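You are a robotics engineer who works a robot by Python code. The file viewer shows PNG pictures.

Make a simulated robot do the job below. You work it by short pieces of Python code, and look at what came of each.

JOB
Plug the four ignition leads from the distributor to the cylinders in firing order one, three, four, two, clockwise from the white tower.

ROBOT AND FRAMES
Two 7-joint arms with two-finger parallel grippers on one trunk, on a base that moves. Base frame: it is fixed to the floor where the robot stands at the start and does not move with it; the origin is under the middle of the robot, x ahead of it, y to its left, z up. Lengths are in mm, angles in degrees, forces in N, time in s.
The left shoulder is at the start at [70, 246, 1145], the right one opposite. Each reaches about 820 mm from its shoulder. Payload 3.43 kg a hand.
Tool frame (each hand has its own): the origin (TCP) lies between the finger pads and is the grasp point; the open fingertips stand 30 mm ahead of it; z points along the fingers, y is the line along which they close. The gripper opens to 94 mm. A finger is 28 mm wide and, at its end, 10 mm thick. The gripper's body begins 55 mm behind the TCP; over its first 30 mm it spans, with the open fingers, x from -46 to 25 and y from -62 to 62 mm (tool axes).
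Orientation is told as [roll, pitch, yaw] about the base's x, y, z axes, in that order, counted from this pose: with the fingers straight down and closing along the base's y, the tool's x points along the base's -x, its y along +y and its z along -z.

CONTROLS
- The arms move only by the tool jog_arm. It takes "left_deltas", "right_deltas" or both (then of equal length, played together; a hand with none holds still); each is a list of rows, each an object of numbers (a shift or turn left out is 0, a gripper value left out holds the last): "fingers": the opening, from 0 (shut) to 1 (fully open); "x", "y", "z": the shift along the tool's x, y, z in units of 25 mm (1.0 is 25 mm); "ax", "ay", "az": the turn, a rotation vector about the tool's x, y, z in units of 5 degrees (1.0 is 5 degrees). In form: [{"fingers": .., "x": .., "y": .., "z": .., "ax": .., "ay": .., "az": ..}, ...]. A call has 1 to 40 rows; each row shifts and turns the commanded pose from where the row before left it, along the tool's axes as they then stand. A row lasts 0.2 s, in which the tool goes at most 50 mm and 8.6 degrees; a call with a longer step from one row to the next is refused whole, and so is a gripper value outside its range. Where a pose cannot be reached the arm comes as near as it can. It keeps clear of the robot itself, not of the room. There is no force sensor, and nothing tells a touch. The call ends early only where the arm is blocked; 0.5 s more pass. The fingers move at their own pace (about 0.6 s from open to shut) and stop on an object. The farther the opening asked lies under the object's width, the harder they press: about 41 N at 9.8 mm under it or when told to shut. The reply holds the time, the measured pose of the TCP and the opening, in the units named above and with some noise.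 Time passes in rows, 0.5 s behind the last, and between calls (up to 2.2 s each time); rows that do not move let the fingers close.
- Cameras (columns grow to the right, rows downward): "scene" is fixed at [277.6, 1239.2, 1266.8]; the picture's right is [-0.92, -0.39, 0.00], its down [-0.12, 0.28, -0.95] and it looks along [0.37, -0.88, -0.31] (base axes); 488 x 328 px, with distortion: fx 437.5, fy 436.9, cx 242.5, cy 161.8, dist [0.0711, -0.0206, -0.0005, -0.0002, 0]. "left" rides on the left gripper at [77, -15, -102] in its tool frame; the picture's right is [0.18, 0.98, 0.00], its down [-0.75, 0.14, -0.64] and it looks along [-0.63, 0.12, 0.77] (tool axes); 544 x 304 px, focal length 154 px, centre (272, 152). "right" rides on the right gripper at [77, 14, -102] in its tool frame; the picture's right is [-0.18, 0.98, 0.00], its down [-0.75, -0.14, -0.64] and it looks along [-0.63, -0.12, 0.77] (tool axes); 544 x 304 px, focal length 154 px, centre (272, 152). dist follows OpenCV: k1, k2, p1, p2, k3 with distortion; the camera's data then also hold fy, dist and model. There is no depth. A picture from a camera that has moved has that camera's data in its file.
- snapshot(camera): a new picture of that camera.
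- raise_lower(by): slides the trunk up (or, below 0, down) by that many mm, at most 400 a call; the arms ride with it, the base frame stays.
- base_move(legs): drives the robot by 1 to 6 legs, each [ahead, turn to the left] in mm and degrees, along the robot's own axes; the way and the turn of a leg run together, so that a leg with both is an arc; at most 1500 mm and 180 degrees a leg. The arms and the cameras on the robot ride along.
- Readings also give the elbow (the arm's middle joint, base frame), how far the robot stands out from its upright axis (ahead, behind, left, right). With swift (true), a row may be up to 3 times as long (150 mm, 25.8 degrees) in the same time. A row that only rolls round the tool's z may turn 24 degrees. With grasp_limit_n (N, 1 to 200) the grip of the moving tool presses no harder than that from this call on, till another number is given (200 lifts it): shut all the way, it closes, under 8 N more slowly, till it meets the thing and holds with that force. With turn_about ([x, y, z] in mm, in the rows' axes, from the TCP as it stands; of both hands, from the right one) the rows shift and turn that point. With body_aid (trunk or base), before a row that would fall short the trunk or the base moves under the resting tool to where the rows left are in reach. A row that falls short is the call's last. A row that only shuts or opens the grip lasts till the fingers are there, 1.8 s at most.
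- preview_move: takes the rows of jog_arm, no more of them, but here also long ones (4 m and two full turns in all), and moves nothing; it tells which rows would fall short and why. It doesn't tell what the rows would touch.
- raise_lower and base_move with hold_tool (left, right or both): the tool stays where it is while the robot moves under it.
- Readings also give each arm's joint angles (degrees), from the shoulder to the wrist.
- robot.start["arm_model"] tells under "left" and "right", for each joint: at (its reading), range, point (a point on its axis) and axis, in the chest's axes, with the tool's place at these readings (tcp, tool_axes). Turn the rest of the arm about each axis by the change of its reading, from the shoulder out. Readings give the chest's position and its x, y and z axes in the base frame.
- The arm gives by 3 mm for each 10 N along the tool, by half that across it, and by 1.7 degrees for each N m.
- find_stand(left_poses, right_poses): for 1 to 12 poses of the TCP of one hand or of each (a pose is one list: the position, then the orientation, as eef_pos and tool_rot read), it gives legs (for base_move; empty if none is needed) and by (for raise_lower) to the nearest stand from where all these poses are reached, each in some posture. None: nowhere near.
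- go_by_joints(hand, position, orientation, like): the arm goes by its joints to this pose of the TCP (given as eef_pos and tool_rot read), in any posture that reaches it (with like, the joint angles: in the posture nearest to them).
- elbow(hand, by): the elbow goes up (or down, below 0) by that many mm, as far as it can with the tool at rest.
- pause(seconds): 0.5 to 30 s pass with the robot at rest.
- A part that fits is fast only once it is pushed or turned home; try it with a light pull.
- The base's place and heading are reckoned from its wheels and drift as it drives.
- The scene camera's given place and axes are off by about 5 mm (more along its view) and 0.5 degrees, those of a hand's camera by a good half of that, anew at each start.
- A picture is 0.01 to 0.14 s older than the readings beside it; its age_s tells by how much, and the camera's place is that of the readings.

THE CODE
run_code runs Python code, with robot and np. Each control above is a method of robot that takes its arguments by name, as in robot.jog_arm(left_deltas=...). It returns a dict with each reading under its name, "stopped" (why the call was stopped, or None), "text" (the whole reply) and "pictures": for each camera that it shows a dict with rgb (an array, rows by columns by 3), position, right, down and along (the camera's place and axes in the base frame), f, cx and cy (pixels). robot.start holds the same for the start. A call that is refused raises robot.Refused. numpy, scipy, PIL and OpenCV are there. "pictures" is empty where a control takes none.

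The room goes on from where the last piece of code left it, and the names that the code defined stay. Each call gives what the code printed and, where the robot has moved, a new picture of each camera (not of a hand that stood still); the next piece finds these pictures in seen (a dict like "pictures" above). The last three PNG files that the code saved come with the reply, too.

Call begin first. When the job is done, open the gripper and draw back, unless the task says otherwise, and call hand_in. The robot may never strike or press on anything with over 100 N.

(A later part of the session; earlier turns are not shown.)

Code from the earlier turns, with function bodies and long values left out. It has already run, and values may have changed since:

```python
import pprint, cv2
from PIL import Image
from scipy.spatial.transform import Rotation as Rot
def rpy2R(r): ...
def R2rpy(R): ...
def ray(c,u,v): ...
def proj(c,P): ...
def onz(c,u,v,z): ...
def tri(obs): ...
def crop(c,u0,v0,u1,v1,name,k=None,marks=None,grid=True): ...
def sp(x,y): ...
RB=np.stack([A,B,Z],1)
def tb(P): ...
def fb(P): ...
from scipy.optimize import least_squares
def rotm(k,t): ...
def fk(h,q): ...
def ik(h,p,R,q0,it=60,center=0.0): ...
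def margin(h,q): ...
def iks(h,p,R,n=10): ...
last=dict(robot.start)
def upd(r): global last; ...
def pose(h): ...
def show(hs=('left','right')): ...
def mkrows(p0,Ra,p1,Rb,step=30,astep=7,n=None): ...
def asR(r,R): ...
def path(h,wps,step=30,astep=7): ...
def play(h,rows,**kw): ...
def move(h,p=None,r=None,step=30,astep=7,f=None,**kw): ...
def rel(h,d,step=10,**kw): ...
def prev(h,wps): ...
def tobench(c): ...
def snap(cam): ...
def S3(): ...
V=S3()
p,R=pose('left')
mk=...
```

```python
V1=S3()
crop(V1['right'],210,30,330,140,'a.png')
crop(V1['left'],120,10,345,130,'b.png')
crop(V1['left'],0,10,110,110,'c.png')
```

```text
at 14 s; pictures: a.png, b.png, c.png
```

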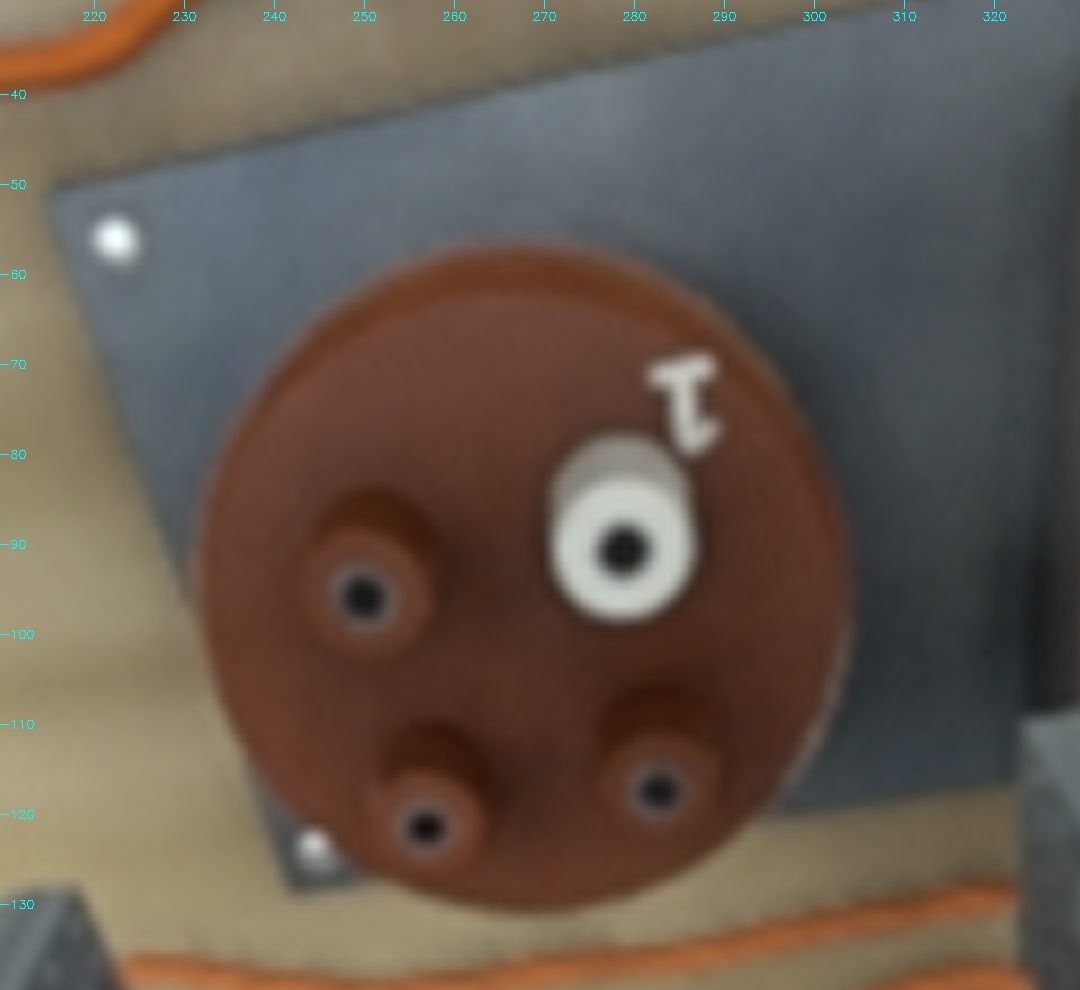

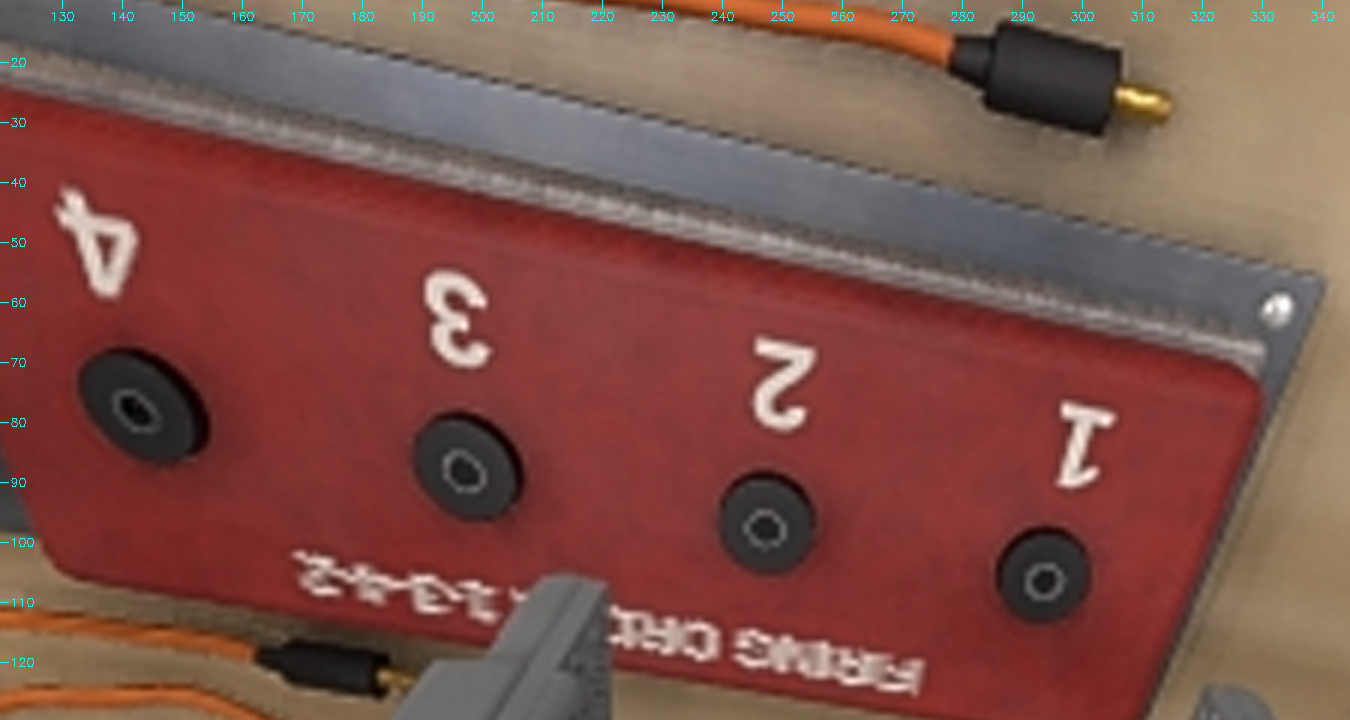

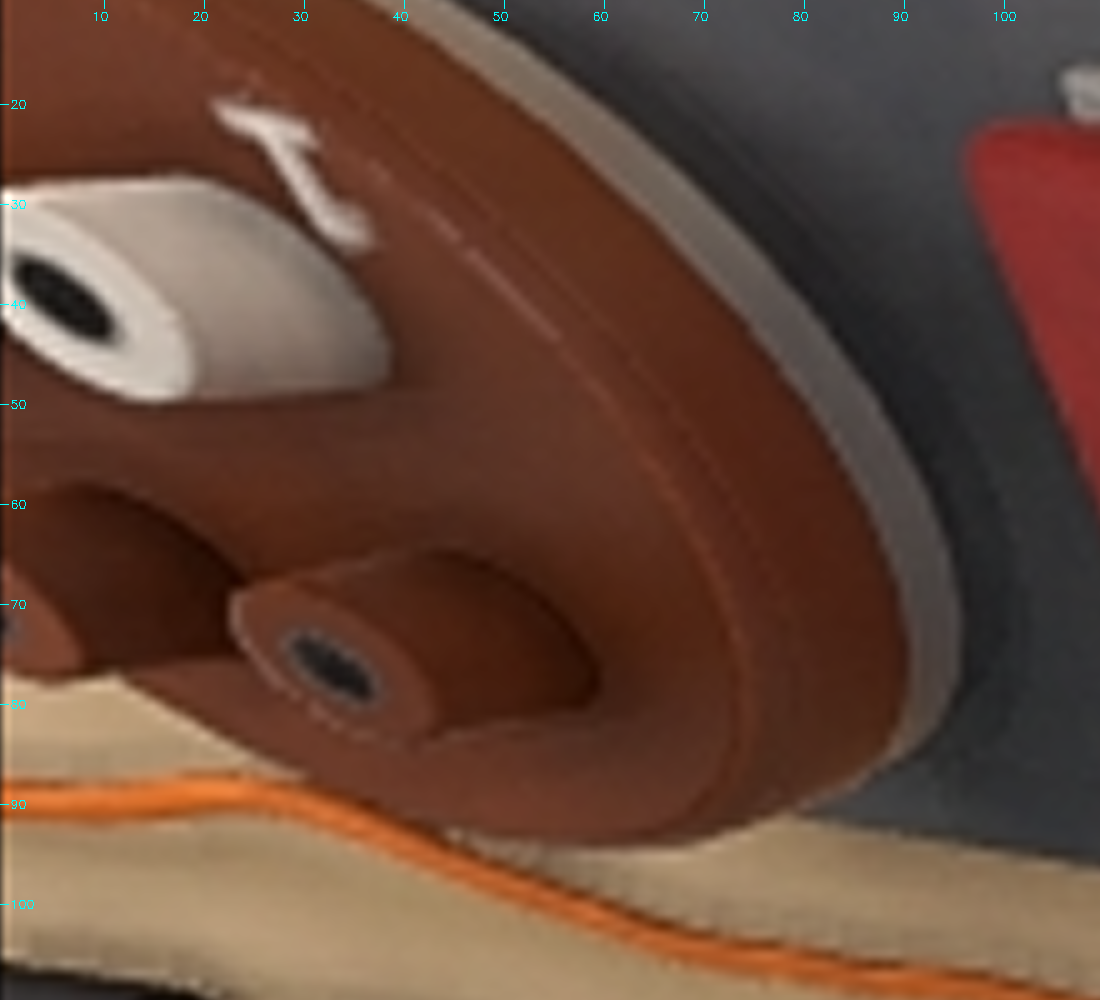

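```python
crop(V1['right'],340,30,544,140,'a.png')
print(tri([(V1['right'],278.8,90.7),(V1['left'],6,39.5)]))
print(tri([(V1['right'],282.7,117.4),(V1['left'],33,76)]))
print(tri([(V1['right'],374.5,85.5),(V1['left'],142.3,78.3)]))
print(tri([(V1['right'],432.5,75),(V1['left'],197,88)]))
print(tri([(V1['right'],496,64),(V1['left'],247,97.6)]))
```

```text
(array([897.18,  11.28, 936.89]), [array([-0.1, -0.5]), array([0.3, 0.8])])
(array([938.51,  10.93, 937.2 ]), [array([-0.1, -1.1]), array([0.2, 1.4])])
(array([917.27, 148.39, 929.01]), [array([ 0., -1.]), array([0.1, 1.1])])
(array([916.36, 222.8 , 930.51]), [array([ 0.2, -1.2]), array([-0. ,  1.1])])
(array([915.79, 295.46, 933.39]), [array([ 0.3, -1.3]), array([-0.1,  1.1])])
at 14 s; pictures: a.png
```

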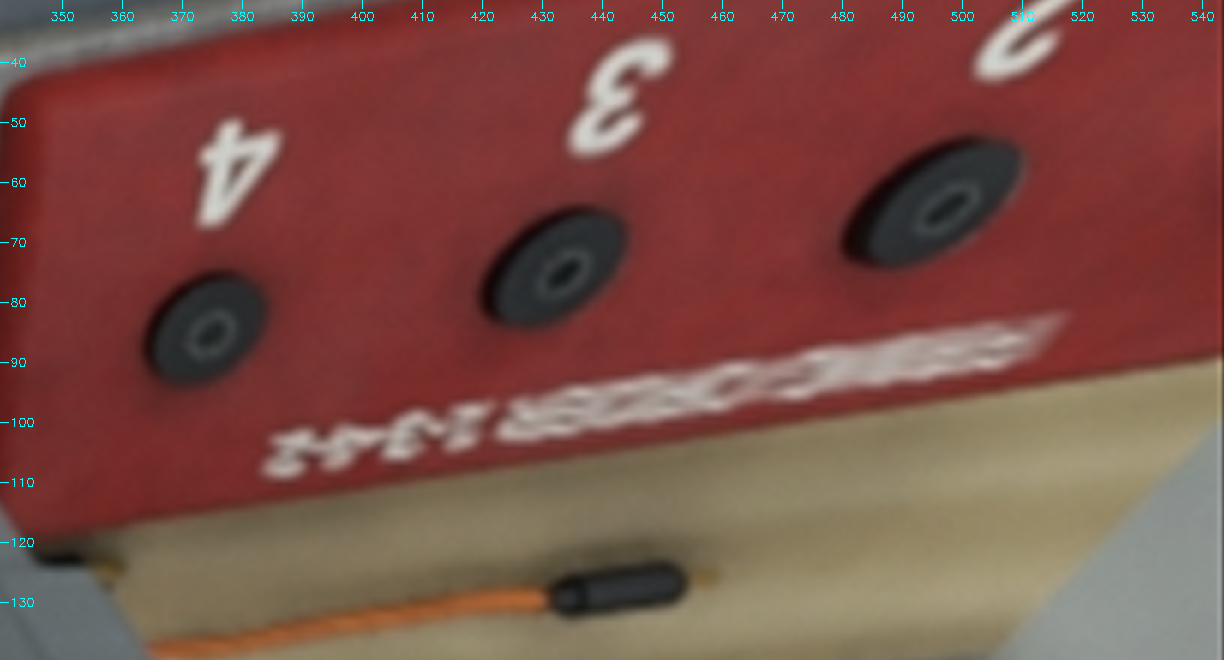

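```python
from scipy.spatial.transform import Slerp
def simpath(h,q,wps,ch):
    p,R,_,_=fk(h,q);p=p+ch;qs=[np.array(q,float)]
    for p1,r1 in wps:
        R1=asR(r1,R);sl=Slerp([0,1],Rot.from_matrix([R,R1]))
        for t in np.linspace(0,1,16)[1:]:
            q,ok=ik(h,p+(np.array(p1)-p)*t-ch,sl(t).as_matrix(),q,it=14,center=0.15)
            if not ok:return None
            qs.append(q)
        p,R=np.array(p1,float),R1
    return np.array(qs)
ch=np.array([414,61,1144.])
for h,pk,ry,tgt,yaws in [('left',(765,385,885),-90,(916,375,975),(-60,-30,0)),('left',(1050,355,885),-90,(916,223,975),(-60,-30,0)),('right',(740,-170,885),90,(897,11,985),(90,60,30)),('right',(1050,-195,885),90,(938,11,985),(90,60))]:
    for q in iks(h,np.array(pk)-ch,rpy2R((0,35,ry)),12):
        print(h,pk,q.round())
        for y in yaws:
            qs=simpath(h,q,[((pk[0],pk[1],1000),None),(tgt,(0,-55,y))],ch)
            if qs is not None: print('    yaw',y,'end',qs[-1].round(),'minmargin',round(min(margin(h,x) for x in qs)),'maxstep',np.abs(np.diff(qs,axis=0)).max().round(),'elb',(fk(h,qs[-1])[2][3]+ch).round())
```

```text
left (765, 385, 885) [142.  18.  12. 134. -67. -66.   6.]
    yaw -60 end [116.  89.  54. 109. -30. -51. -51.] minmargin 6 maxstep 8.0 elb [ 519.  596. 1142.]
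    yaw -30 end [120.  97.  51. 126. -91. -34.  10.] minmargin 6 maxstep 9.0 elb [ 480.  597. 1121.]
    yaw 0 end [ 118.   90.   49.  136. -134.  -59.   86.] minmargin 6 maxstep 13.0 elb [ 514.  597. 1138.]
left (765, 385, 885) [ 122.   55.   35.  134.  -70. -112.   21.]
    yaw -60 end [113.  89.  57. 109. -31. -51. -51.] minmargin 6 maxstep 8.0 elb [ 519.  596. 1141.]
    yaw -30 end [116.  97.  54. 126. -91. -34.  10.] minmargin 6 maxstep 9.0 elb [ 481.  597. 1123.]
    yaw 0 end [ 115.   90.   53.  136. -134.  -59.   86.] minmargin 6 maxstep 13.0 elb [ 514.  597. 1138.]
left (1050, 355, 885) [106.   9.  29.  56. -43. -89. -28.]
    yaw -60 end [115.  71.  52. 121. -55. -26. -28.] minmargin 23 maxstep 7.0 elb [ 598.  573. 1177.]
    yaw -30 end [ 118.   68.   49.  134. -135.  -39.   77.] minmargin 10 maxstep 15.0 elb [ 606.  568. 1186.]
    yaw 0 end [ 126.   45.   42.  135. -128.  -75.  132.] minmargin 9 maxstep 18.0 elb [ 673.  499. 1255.]
right (740, -170, 885) [131.  19.  33. 134. -57. -85.  25.]
    yaw 90 end [ 91.  53.  81. 108. -34. -49. -46.] minmargin 7 maxstep 8.0 elb [ 683. -398. 1143.]
    yaw 60 end [100.  57.  71. 125. -99. -27.  24.] minmargin 7 maxstep 9.0 elb [ 664. -413. 1166.]
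    yaw 30 end [ 101.   49.   70.  133. -132.  -61.   96.] minmargin 7 maxstep 10.0 elb [ 693. -386. 1173.]
right (740, -170, 885) [113.  37.  48. 134.  48. 114. 144.]
    yaw 90 end [ 83.  53.  90. 108. 112.  53. 112.] minmargin 7 maxstep 6.0 elb [ 680. -399. 1119.]
right (1050, -195, 885) [  97.   13.   52.   54.  -57. -105.  -18.]
    yaw 90 end [ 96.  46.  74.  97. -23. -50. -54.] minmargin 34 maxstep 5.0 elb [ 704. -376. 1160.]
    yaw 60 end [115.  47.  53. 116. -83. -14.   9.] minmargin 28 maxstep 12.0 elb [ 685. -382. 1219.]
right (1050, -195, 885) [105.   4.  29.  54.  86.  92.  99.]
    yaw 90 end [ 85.  48.  89.  97. 116.  56. 105.] minmargin 27 maxstep 5.0 elb [ 700. -380. 1123.]
right (1050, -195, 885) [106.   3.  26.  54. -38. -90. -27.]
    yaw 90 end [ 99.  46.  70.  97. -20. -49. -57.] minmargin 26 maxstep 5.0 elb [ 705. -373. 1170.]
    yaw 60 end [123.  43.  45. 116. -74.  -7.   1.] minmargin 26 maxstep 13.0 elb [ 687. -366. 1249.]
at 14 s; pictures: none, as the robot has not moved
```

```python
def chest(): return tb(last['chest position'])
def gbj(h,p,r,like,dry=False):
    R=asR(r,None);q,ok=ik(h,np.array(p)-chest(),R,like)
    q0=np.array(last[h+'_joint angles'])
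    tr=np.array([fk(h,q0+(q-q0)*t)[0]+chest() for t in np.linspace(0,1,21)])
    print(h,'ik',ok,q.round(),'tcp range',tr.min(0).round(),tr.max(0).round())
    if dry:return
    r=upd(robot.go_by_joints(hand=h,position=fb(p).tolist(),orientation=R2rpy(RB@R).tolist(),like=[float(x) for x in q]));return r
move('left',(800,430,1160),None)
move('right',(800,-100,1200),None)
show()
gbj('left',(830,400,1120),(0,10,-60),[125,40,35,115,-65,-85,10],dry=True)
gbj('right',(800,-100,1160),(0,10,50),[125,25,40,115,-55,-85,10],dry=True)
```

```text
left [ 799.   429.9 1158.8] [-0.   0.1  0.1] grip 93.9 q [116, 80, 98, 113, 34, 165, 143] elb [ 553.  587. 1181.]
right [ 800.3  -99.1 1198.5] [-0.  -0.1  0. ] grip 94.3 q [152, 44, 62, 110, 97, 116, -162] elb [ 600. -366. 1341.]
chest [ 414.2   61.1 1143.5] hd 0.0 t 17.4
left ik True [ 166.   55.   28.  111.  -20. -117.   13.] tcp range [ 798.  190. 1119.] [1019.  482. 1372.]
right ik True [ 162.   30.   43.  110.    0. -108.   33.] tcp range [ 791. -100. 1160.] [ 976.  100. 1355.]
at 17 s; pictures: scene, right, left
```

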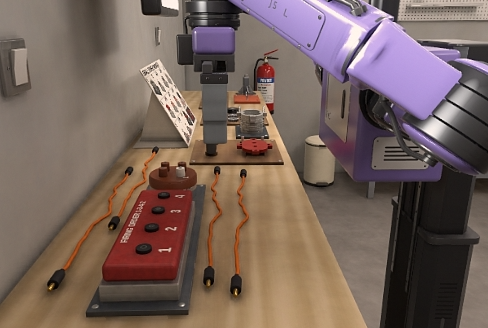

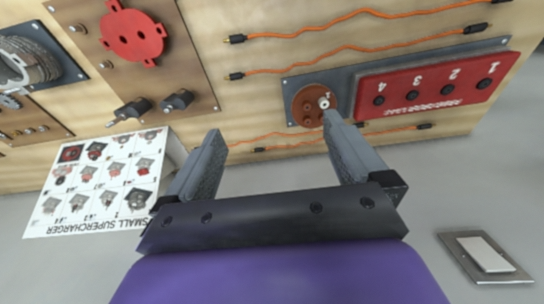

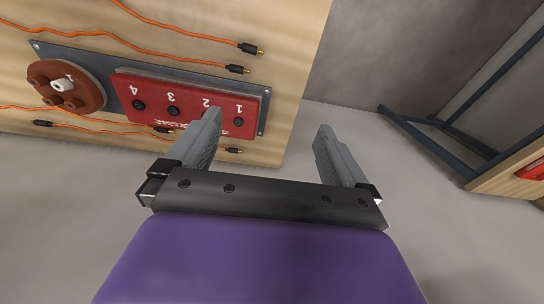

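```python
V2=S3()
prev('left',[((860,330,1120),(0,-50,-40))])
prev('right',[((860,-60,1130),(0,-50,40))])
move('left',(860,330,1120),(0,-50,-40))
move('right',(860,-60,1130),(0,-50,40))
show()
gbj('left',(860,330,1120),(0,-50,-40),[125,80,50,125,-60,-40,-10],dry=True)
gbj('right',(860,-60,1130),(0,-50,40),[125,45,55,125,-60,-40,-10],dry=True)
```

```text
every row is in reach
every row is in reach
left [ 859.5  330.4 1120.9] [  0.1 -50.1 -40. ] grip 93.9 q [98, 97, 102, 133, 88, 64, 160] elb [ 479.  600. 1150.]
right [ 859.5  -60.6 1132.8] [  0.2 -49.8  39.7] grip 94.3 q [138, 68, 64, 137, 75, 55, -160] elb [ 581. -444. 1236.]
chest [ 413.9   60.6 1143.5] hd 0.0 t 22.5
left ik True [143.  98.  59. 133. -59. -71.  18.] tcp range [ 838.  260. 1120.] [ 925.  362. 1299.]
right ik True [159.  61.  42. 137. -74. -43.  46.] tcp range [ 817.  -60. 1130.] [ 896.   22. 1252.]
at 22 s; pictures: scene, right, left
```

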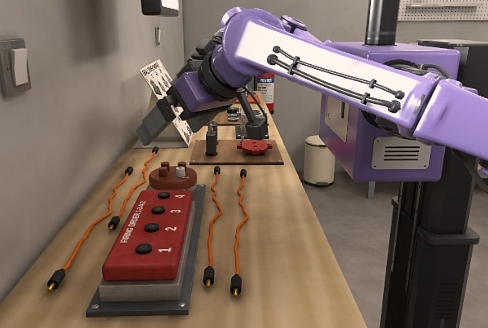

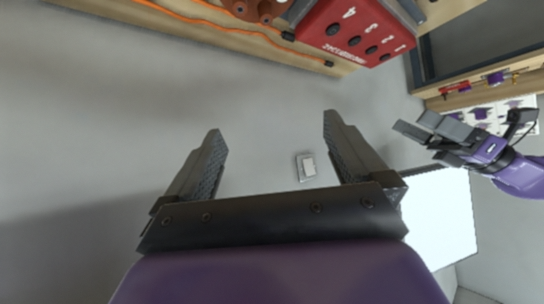

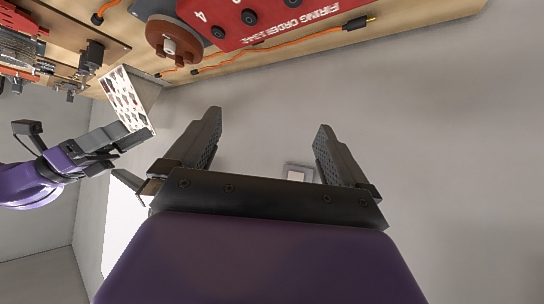

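```python
V3=S3()
gbj('left',(860,330,1120),(0,-50,-40),[125,80,50,125,-60,-40,-10])
gbj('right',(860,-60,1130),(0,-50,40),[125,45,55,125,-60,-40,-10])
show()
crop(V3['left'],0,90,200,230,'a.png')
crop(V3['right'],380,80,544,220,'b.png')
```

```text
left ik True [143.  98.  59. 133. -59. -71.  18.] tcp range [ 838.  260. 1120.] [ 925.  362. 1299.]
right ik True [159.  61.  42. 137. -73. -43.  45.] tcp range [ 817.  -60. 1130.] [ 896.   22. 1253.]
left [ 859.9  330.3 1118.8] [ -0.3 -50.  -39.9] grip 93.9 q [143, 98, 59, 133, -59, -71, 18] elb [ 486.  601. 1122.]
right [ 860.2  -60.9 1129.9] [ -0.1 -50.2  40.1] grip 94.3 q [160, 62, 41, 137, -74, -42, 45] elb [ 560. -428. 1284.]
chest [ 414.3   61.3 1143.4] hd 0.0 t 30.1
at 30 s; pictures: scene, right, a.png, b.png
```

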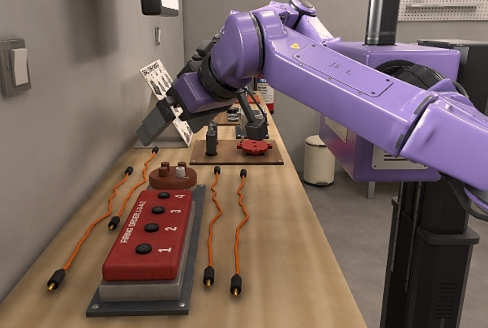

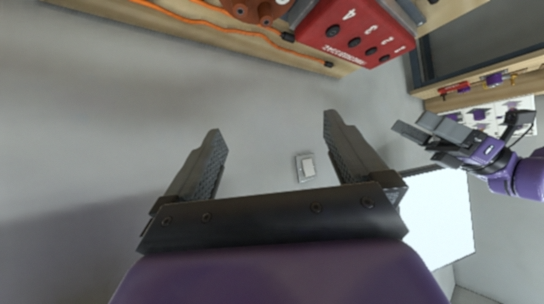

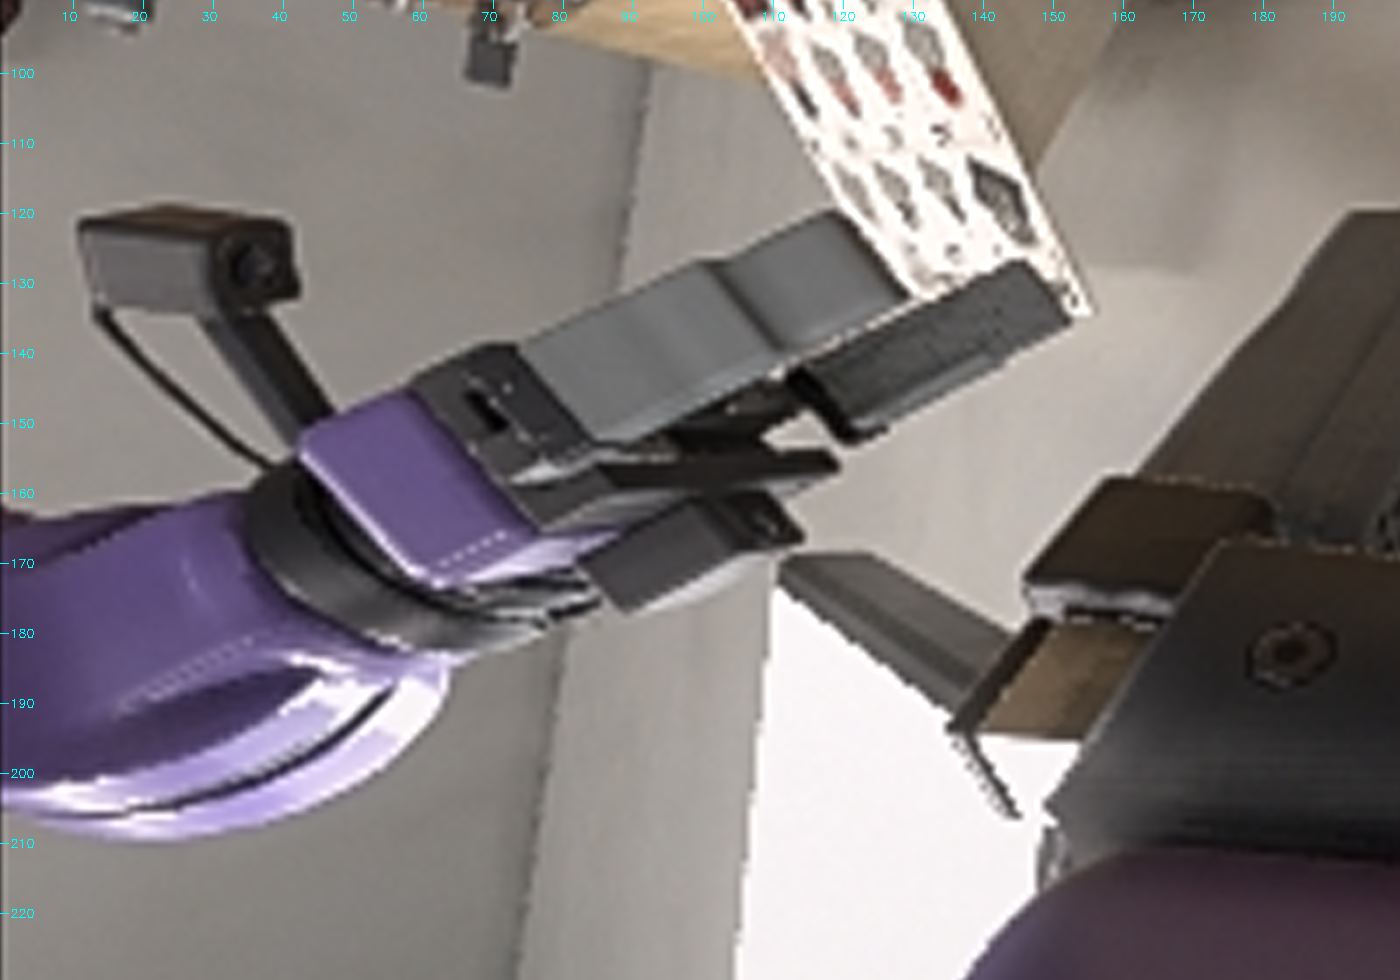

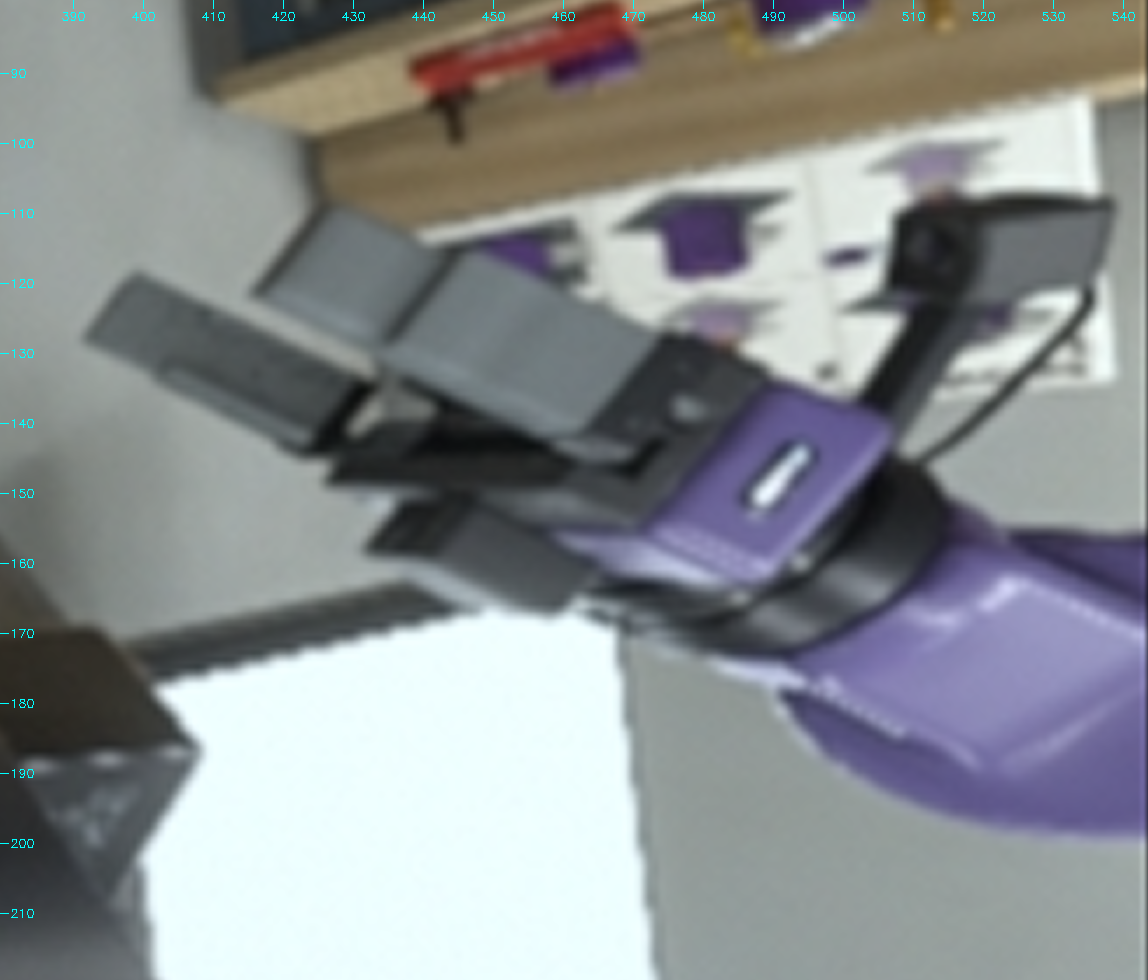

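```python
move('left',(860,470,1120),(0,-30,-50))
CAL=[]
def view(h):
    c=snap(h);c['h']=h;c['tp'],c['tR']=pose(h);c['q']=list(last[h+'_joint angles']);return c
for p,r in [((900,10,1040),(0,-20,40)),((920,30,1005),(0,-30,40)),((905,10,1000),(0,-55,70)),((910,40,1010),(0,-25,90)),((890,-20,1030),(0,15,80)),((900,80,1020),(0,20,60)),((950,120,1010),(0,-20,30)),((950,200,1010),(0,-30,45)),((950,40,1005),(0,-25,15))]:
    r_=move('right',p,r)
    if r_.get('stopped'):break
    robot.pause(seconds=0.5)
    CAL.append(view('right'));show(['right'])
def sheet(cs,name,cols=3):
    ims=[c['rgb'] for c in cs]
    while len(ims)%cols: ims.append(np.zeros_like(ims[0]))
    Image.fromarray(np.vstack([np.hstack(ims[i:i+cols]) for i in range(0,len(ims),cols)])).save(name)
sheet(CAL,'a.png')
```

```text
right [ 899.4   11.4 1040.8] [  0.3 -19.8  39.7] grip 94.3 q [138, 27, 51, 111, -46, -57, 41] elb [ 675. -294. 1330.]
chest [ 414.1   60.8 1143.8] hd 0.0 t 33.4
right [ 920.3   29.3 1004.8] [ -0.4 -30.   40.4] grip 94.3 q [135, 25, 47, 113, -67, -39, 48] elb [ 695. -287. 1322.]
chest [ 414.5   60.4 1145.3] hd 0.0 t 35.1
right [905.1   9.6 998.8] [ -0.3 -55.   70.1] grip 94.3 q [109, 54, 63, 118, -60, -25, -18] elb [ 666. -403. 1192.]
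chest [ 414.3   60.6 1145.3] hd 0.0 t 37.4
right [ 910.6   41.3 1010.6] [  0.4 -25.4  90.1] grip 94.3 q [116, 31, 66, 99, -37, -66, -18] elb [ 724. -314. 1245.]
chest [ 414.2   61.6 1143.4] hd 0.0 t 39.7
right [ 890.   -21.2 1029.5] [-0.5 15.2 79.7] grip 94.3 q [132, 13, 52, 94, -23, -98, 9] elb [ 708. -229. 1325.]
chest [ 414.3   61.7 1143.5] hd 0.0 t 42.0
right [ 899.    80.3 1020.5] [ 0.5 20.1 60. ] grip 94.3 q [126, -10, 48, 67, -2, -109, 28] elb [ 726. -108. 1295.]
chest [ 413.9   61.6 1145.5] hd 0.0 t 43.9
right [ 950.5  119.7 1010.7] [ -0.3 -19.9  30.2] grip 94.3 q [135, -4, 44, 87, -31, -49, 44] elb [ 704. -144. 1336.]
chest [ 414.1   62.  1143.7] hd 0.0 t 46.7
right [ 948.6  201.1 1009.6] [ -0.1 -30.2  45.3] grip 94.3 q [130, -8, 49, 82, -40, -38, 34] elb [ 715. -122. 1313.]
chest [ 413.7   61.1 1145.8] hd 0.0 t 48.4
right [ 950.7   39.2 1005.2] [  0.3 -25.1  14.8] grip 94.3 q [146, -1, 33, 102, -37, -34, 56] elb [ 669. -162. 1371.]
chest [ 413.7   61.3 1145.6] hd 0.0 t 50.7
at 51 s; pictures: scene, right, left, a.png
```

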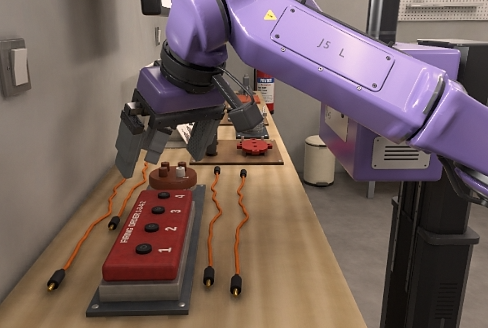

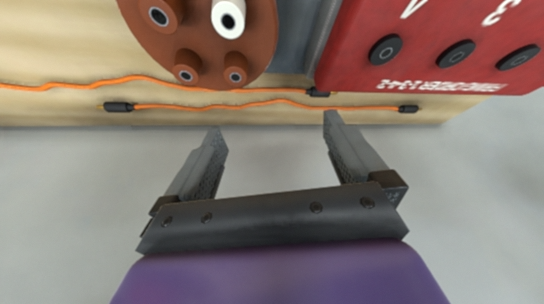

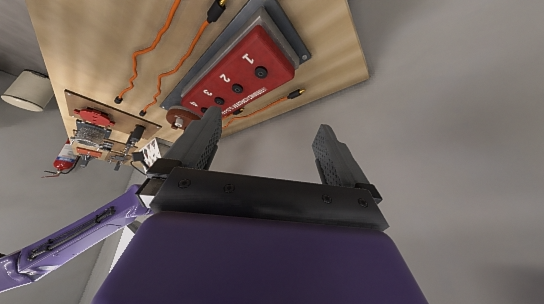

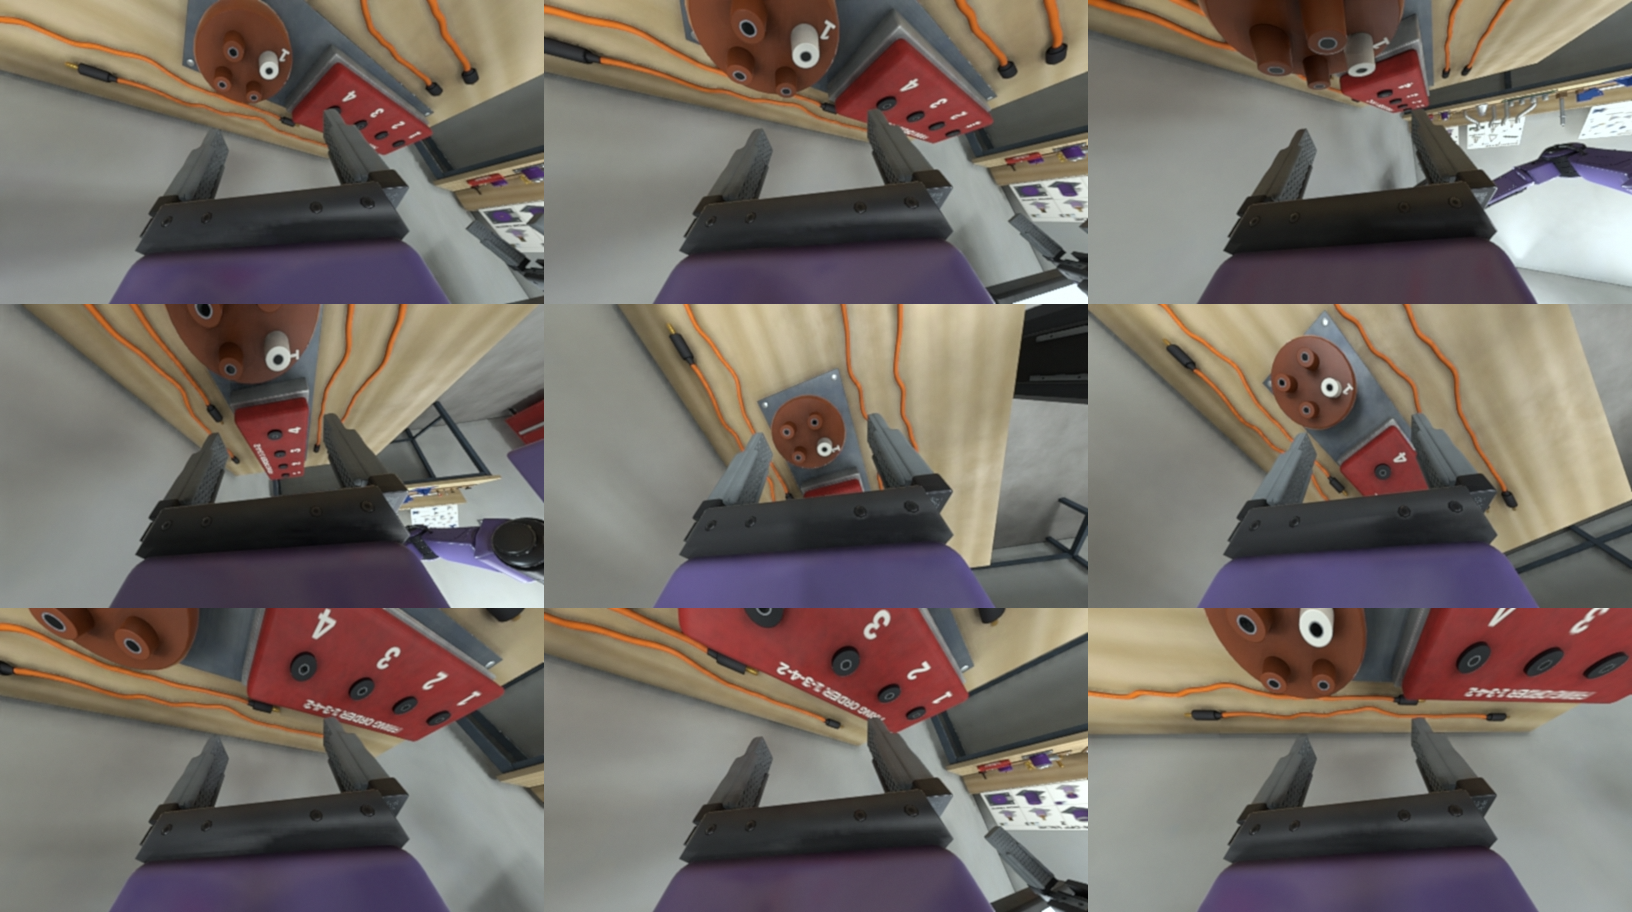

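```python
move('right',(860,-190,1080),(0,-20,45))
for p,r in [((920,370,1030),(0,-20,-45)),((930,340,1000),(0,-35,-45)),((915,375,995),(0,-55,-55)),((915,290,1010),(0,-25,-85)),((890,300,1030),(0,15,-80)),((900,170,1020),(0,10,-60)),((950,230,1005),(0,-25,-20)),((930,130,1000),(0,-40,-50)),((930,30,1010),(0,-25,-45))]:
    r_=move('left',p,r)
    if r_.get('stopped'):break
    robot.pause(seconds=0.5)
    CAL.append(view('left'));show(['left'])
sheet(CAL[9:],'a.png')
```

```text
left [ 920.   370.5 1029. ] [  0.4 -19.7 -44.7] grip 93.9 q [132, 72, 53, 110, -50, -83, 12] elb [ 581.  575. 1206.]
chest [ 413.6   62.9 1144.3] hd 0.0 t 55.4
left [930.1 341.7 999.5] [ -0.1 -34.9 -45.2] grip 93.9 q [126, 78, 53, 115, -60, -60, 3] elb [ 561.  584. 1182.]
chest [ 414.    62.6 1144.3] hd 0.0 t 57.0
left [915.  373.5 996.6] [  0.2 -55.5 -55. ] grip 93.9 q [122, 92, 52, 114, -39, -49, -41] elb [ 505.  597. 1137.]
chest [ 414.    62.5 1144.3] hd 0.0 t 59.0
left [ 914.2  289.7 1009.4] [ -0.4 -24.9 -84.9] grip 93.9 q [123, 61, 56, 105, -34, -78, -31] elb [ 629.  552. 1222.]
chest [ 414.9   60.3 1146.4] hd 0.0 t 61.5
left [ 891.3  300.8 1030. ] [  0.1  15.1 -80. ] grip 93.9 q [137, 38, 44, 106, -35, -101, 0] elb [ 664.  472. 1307.]
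chest [ 415.1   60.1 1145.9] hd 0.0 t 63.8
left [ 899.   169.8 1019.6] [  0.   10.2 -59.8] grip 93.9 q [132, 18, 48, 95, -23, -92, 21] elb [ 708.  378. 1320.]
chest [ 414.3   61.5 1144.4] hd 0.0 t 65.9
left [ 950.4  229.1 1004.6] [ -0.6 -25.1 -20.1] grip 93.9 q [142, 37, 35, 113, -62, -47, 51] elb [ 655.  468. 1322.]
chest [ 416.1   60.5 1145.7] hd 0.0 t 68.5
left [929.5 129.7 999.9] [  0.4 -39.9 -50. ] grip 93.9 q [131, 39, 45, 118, -77, -29, 31] elb [ 677.  475. 1286.]
chest [ 415.8   61.4 1144.7] hd 0.0 t 70.6
left [ 930.    29.8 1010.1] [  0.1 -24.8 -45.4] grip 93.9 q [129, 14, 54, 100, -52, -48, 39] elb [ 719.  352. 1313.]
chest [ 415.7   61.7 1144.4] hd 0.0 t 72.5
at 73 s; pictures: scene, right, left, a.png
```

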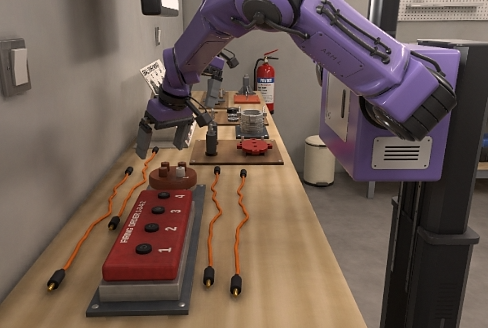

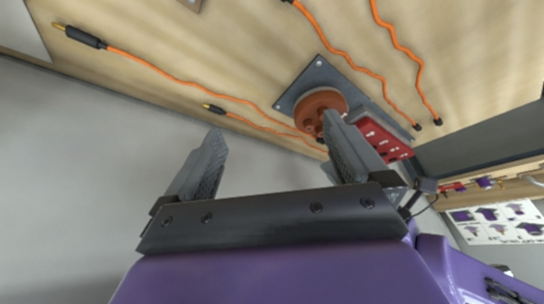

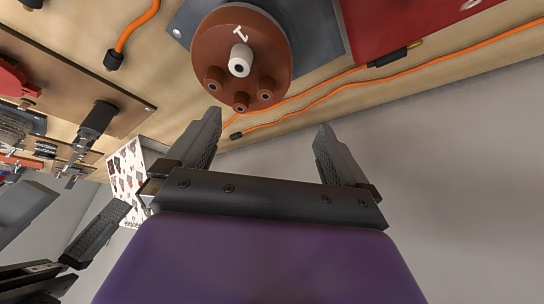

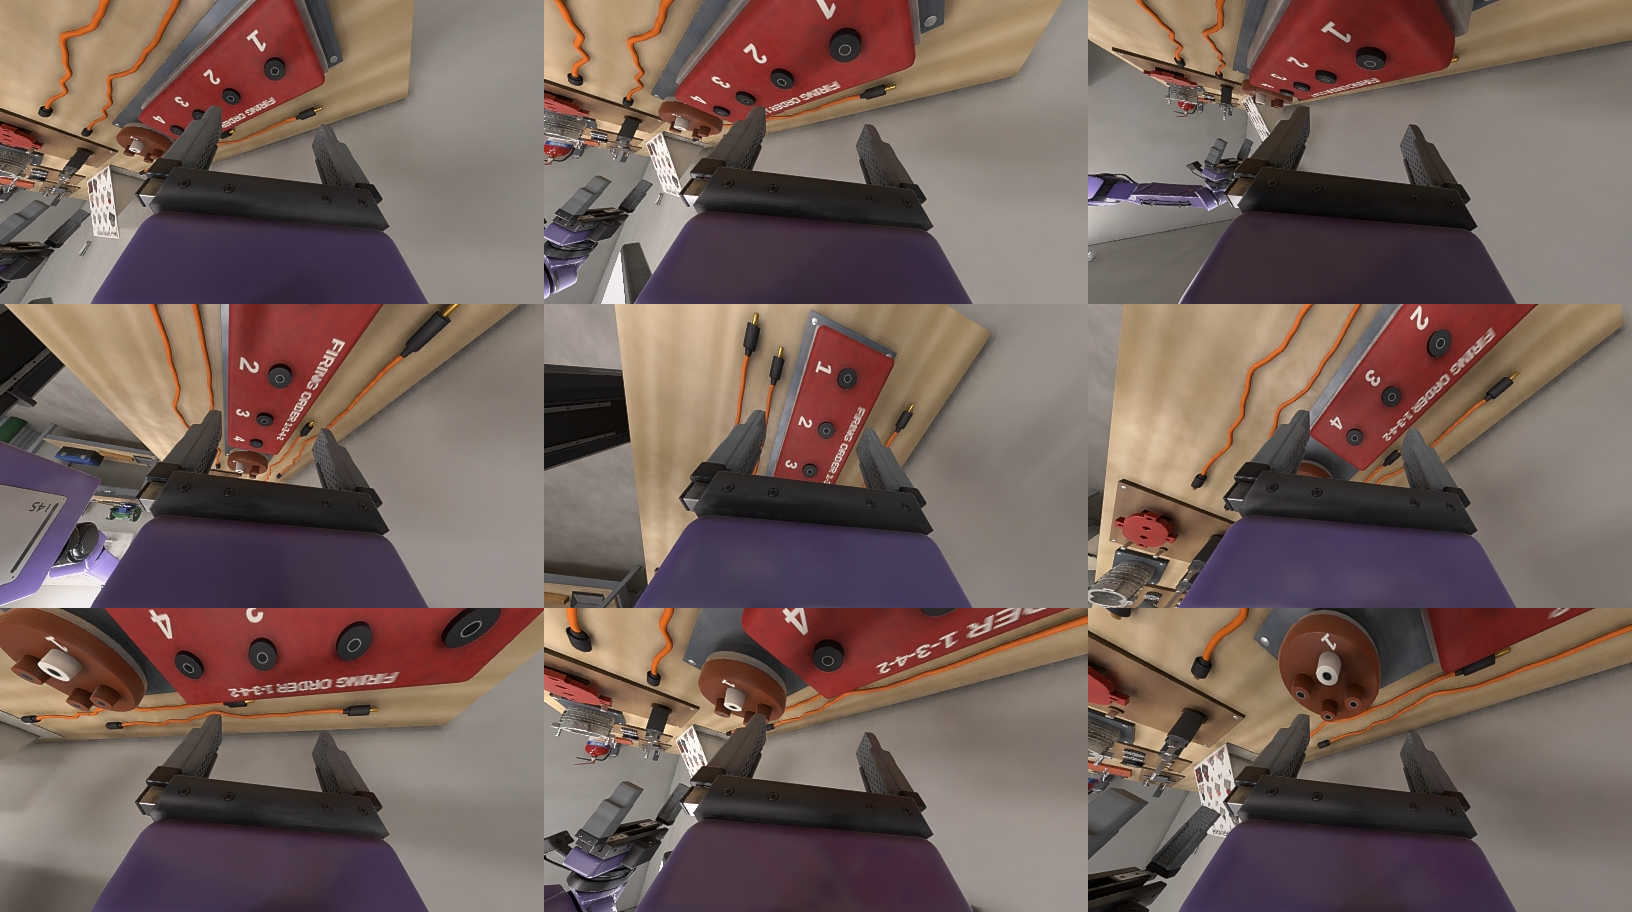

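```python
H={'t1':np.array([897.2,11.3,937.]),'t3':np.array([938.3,11,937.]),'t4':np.array([938.3,-30,937.]),'t2':np.array([897.2,-30,937.]),
   'c4':np.array([917.3,148.4,929.]),'c3':np.array([917.,223,929.]),'c2':np.array([917.,298,929.]),'c1':np.array([917.,373,929.])}
def rect(c,P,half=16,k=4,e1=(0,-1,0),e2=(-1,0,0),half2=None):
    half2=half2 or half
    g=(np.arange(int(2*half*k)+1)-half*k)/k;g2=(np.arange(int(2*half2*k)+1)-half2*k)/k;X,Y=np.meshgrid(g,g2)
    W=np.array(P)+X[...,None]*np.array(e1)+Y[...,None]*np.array(e2)
    uv=proj(c,W.reshape(-1,3)).reshape(len(g2),len(g),2).astype(np.float32)
    return cv2.remap(np.ascontiguousarray(c['rgb']),uv[...,0],uv[...,1],cv2.INTER_CUBIC),W
def findhole(c,n,P,srch=8):
    k=4;half=srch+8
    im,W=rect(c,P,half,k);g=im.astype(np.float32)[...,1:].mean(2)
    x=(np.arange(2*7*k+1)-7*k)/k;r=np.hypot(*np.meshgrid(x,x))
    T=np.where(r<3.3,0,np.where(r<4.7,1,1 if n=='t1' else 0.45)).astype(np.float32);T=cv2.GaussianBlur(T,(0,0),2.5)
    M=cv2.matchTemplate(g,T,cv2.TM_CCOEFF_NORMED);_,sc,_,(i,j)=cv2.minMaxLoc(M)
    di=dj=0
    if 0<i<M.shape[1]-1 and 0<j<M.shape[0]-1:
        di=0.5*(M[j,i-1]-M[j,i+1])/(M[j,i-1]-2*M[j,i]+M[j,i+1]);dj=0.5*(M[j-1,i]-M[j+1,i])/(M[j-1,i]-2*M[j,i]+M[j+1,i])
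    Q=W[j+7*k,i+7*k]+di/k*np.array([0,-1,0])+dj/k*np.array([-1,0,0])
    im=im.copy();cv2.drawMarker(im,(i+7*k,j+7*k),(0,255,0),cv2.MARKER_CROSS,5,1)
    return Q,sc,im
OBS=[];tiles=[]
for ci,c in enumerate(CAL):
    for n,P in H.items():
        d=P-c['position'];u,v=proj(c,P)[0]
        if d@c['along']<20 or not(8<u<536 and 8<v<190) or np.linalg.norm(d)>260 or -d[2]/np.linalg.norm(d)<0.33: continue
        Q,sc,im=findhole(c,n,P)
        if sc>0.6:
            cv2.putText(im,f'{len(OBS)} v{ci} {n} {sc:.2f}',(1,10),0,0.35,(255,255,0),1);tiles.append(im);OBS.append((ci,n,proj(c,Q)[0],Q))
def grid(tiles,name,cols=11):
    tiles=list(tiles)
    while len(tiles)%cols:tiles.append(np.zeros_like(tiles[0]))
    Image.fromarray(np.vstack([np.hstack(tiles[i:i+cols]) for i in range(0,len(tiles),cols)])).save(name)
grid(tiles,'a.png');print(len(OBS))
```

```text
57
at 73 s; pictures: a.png
```

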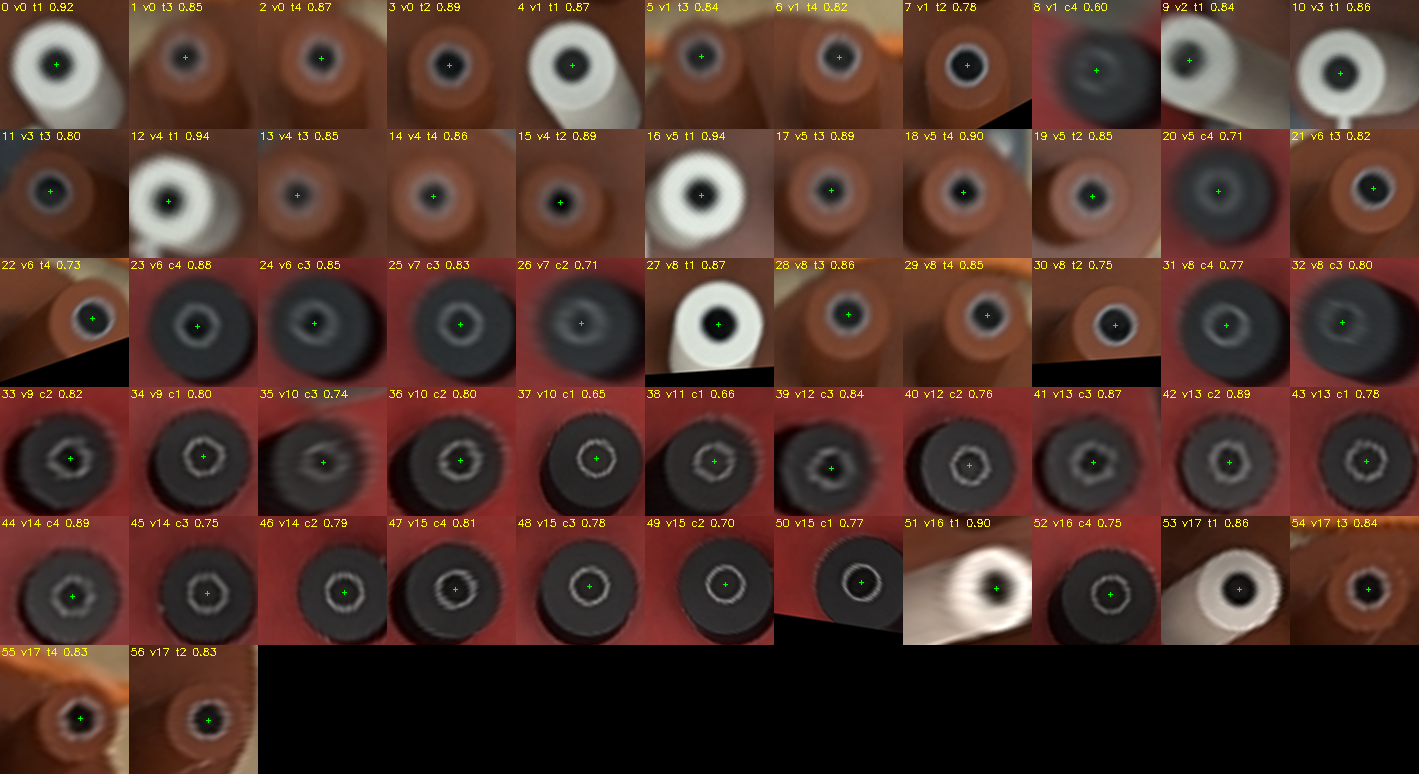

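```python
names=list(H)
def corr(c,x,f=1.0):
    Rc=np.stack([c['right'],c['down'],c['along']],1);d=dict(c)
    d['position']=c['position']+Rc@x[3:6];Rn=Rc@Rot.from_rotvec(np.radians(x[:3])).as_matrix()
    d['right'],d['down'],d['along']=Rn.T;d['f']=c['f']*f;d['cx']=c['cx']-0.5;d['cy']=c['cy']-0.5;return d
def unpack(x):
    P={n:np.r_[x[2*i:2*i+2],x[16] if n[0]=='t' else x[17]] for i,n in enumerate(names)}
    return P,{'left':x[18:24],'right':x[24:30]},x[30:32],x[32:].reshape(-1,6)
def res(x,sp_=0.3,sr=0.1):
    P,E,f,N=unpack(x);r=[]
    cs=[corr(c,E[c['h']]+N[i],1+f[int(c['h']=='right')]/100) for i,c in enumerate(CAL)]
    for ci,n,uv,Q in OBS: r+=list((proj(cs[ci],P[n])[0]-uv)/0.2)
    for h in E: r+=list(E[h][:3]/0.4)+list(E[h][3:]/3)
    r+=list(f/0.1);r+=list((N[:,:3]/sr).ravel())+list((N[:,3:]/sp_).ravel())
    return np.array(r)
x0=np.r_[np.array([H[n][:2] for n in names]).ravel(),937,929,np.zeros(14+6*len(CAL))]
so=least_squares(res,x0,loss='soft_l1',f_scale=2)
P,E,f,N=unpack(so.x)
for n in P:print(n,P[n])
print(E,f);print(N);r=res(so.x)[:2*len(OBS)]*0.2;print('rms px',r.std(),np.abs(r).max())
```

```text
t1 [893.66  12.04 938.5 ]
t3 [934.67  11.68 938.5 ]
t4 [934.29 -29.19 938.5 ]
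t2 [893.32 -28.84 938.5 ]
c4 [915.48 146.51 926.14]
c3 [916.06 221.8  926.14]
c2 [916.51 296.81 926.14]
c1 [917.09 371.74 926.14]
{'left': array([-0.07, -0.1 ,  0.17,  1.81, -0.88, -2.49]), 'right': array([-0.1 , -0.24, -0.01,  0.86, -5.83,  4.22])} [-0.01  0.  ]
[[ 0.   -0.03  0.01 -0.05 -0.02  0.05]
 [-0.05 -0.03 -0.07 -0.48  0.48 -0.66]
 [-0.02 -0.   -0.   -0.01  0.07  0.04]
 [-0.06  0.1   0.05  0.37  0.11  0.23]
 [ 0.01 -0.09  0.   -0.22 -0.02  0.11]
 [ 0.03 -0.09 -0.01 -0.16 -0.01 -0.25]
 [ 0.04 -0.03 -0.03 -0.24 -0.41  0.39]
 [-0.04  0.09  0.04  0.4   0.14  0.1 ]
 [ 0.09  0.08  0.02  0.49 -0.43 -0.13]
 [ 0.01 -0.01 -0.01 -0.1  -0.03  0.08]
 [ 0.03  0.09  0.05  0.44 -0.05 -0.14]
 [ 0.01 -0.01 -0.   -0.03 -0.04 -0.02]
 [-0.09  0.08  0.03  0.22  0.23  0.1 ]
 [-0.03 -0.12  0.02 -0.21  0.06 -0.02]
 [ 0.01 -0.01 -0.   -0.09  0.07 -0.2 ]
 [-0.07 -0.07 -0.13 -0.32  0.04  0.25]
 [ 0.04  0.02  0.02  0.13 -0.08 -0.1 ]
 [ 0.08  0.02  0.02  0.02 -0.2   0.03]]
rms px 0.08654115949410503 0.2213269335729251
at 73 s; pictures: none, as the robot has not moved
```

```python
H=P;EX=E
def cc(c): return corr(c,EX[c['h']])
for i,nm in[(4,'a.png'),(13,'b.png')]:
    c=CAL[i];pts=[c['tp']+c['tR']@np.array([x,y,z]) for x in(14,-14) for y in(-47,47) for z in(30,0)]
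    print(proj(c,pts),proj(cc(c),pts))
    crop(c,190,95,360,185,nm,marks=proj(cc(c),pts))
```

```text
[[219.76 121.93]
 [210.35 139.95]
 [318.69 104.56]
 [328.11 120.83]
 [230.05 144.62]
 [223.43 164.07]
 [318.52 130.8 ]
 [326.65 149.45]] [[217.54 126.51]
 [207.38 146.15]
 [319.4  108.94]
 [329.29 126.94]
 [228.34 149.19]
 [221.24 170.07]
 [319.14 135.36]
 [327.63 155.61]]
[[222.37 106.02]
 [212.48 122.84]
 [322.13 123.25]
 [331.36 141.69]
 [222.87 132.28]
 [214.39 151.41]
 [311.99 145.88]
 [318.46 165.68]] [[220.89 107.28]
 [211.06 124.12]
 [319.16 123.77]
 [327.8  142.09]
 [221.59 132.92]
 [213.17 151.91]
 [309.5  145.98]
 [315.57 165.57]]
at 73 s; pictures: a.png, b.png
```

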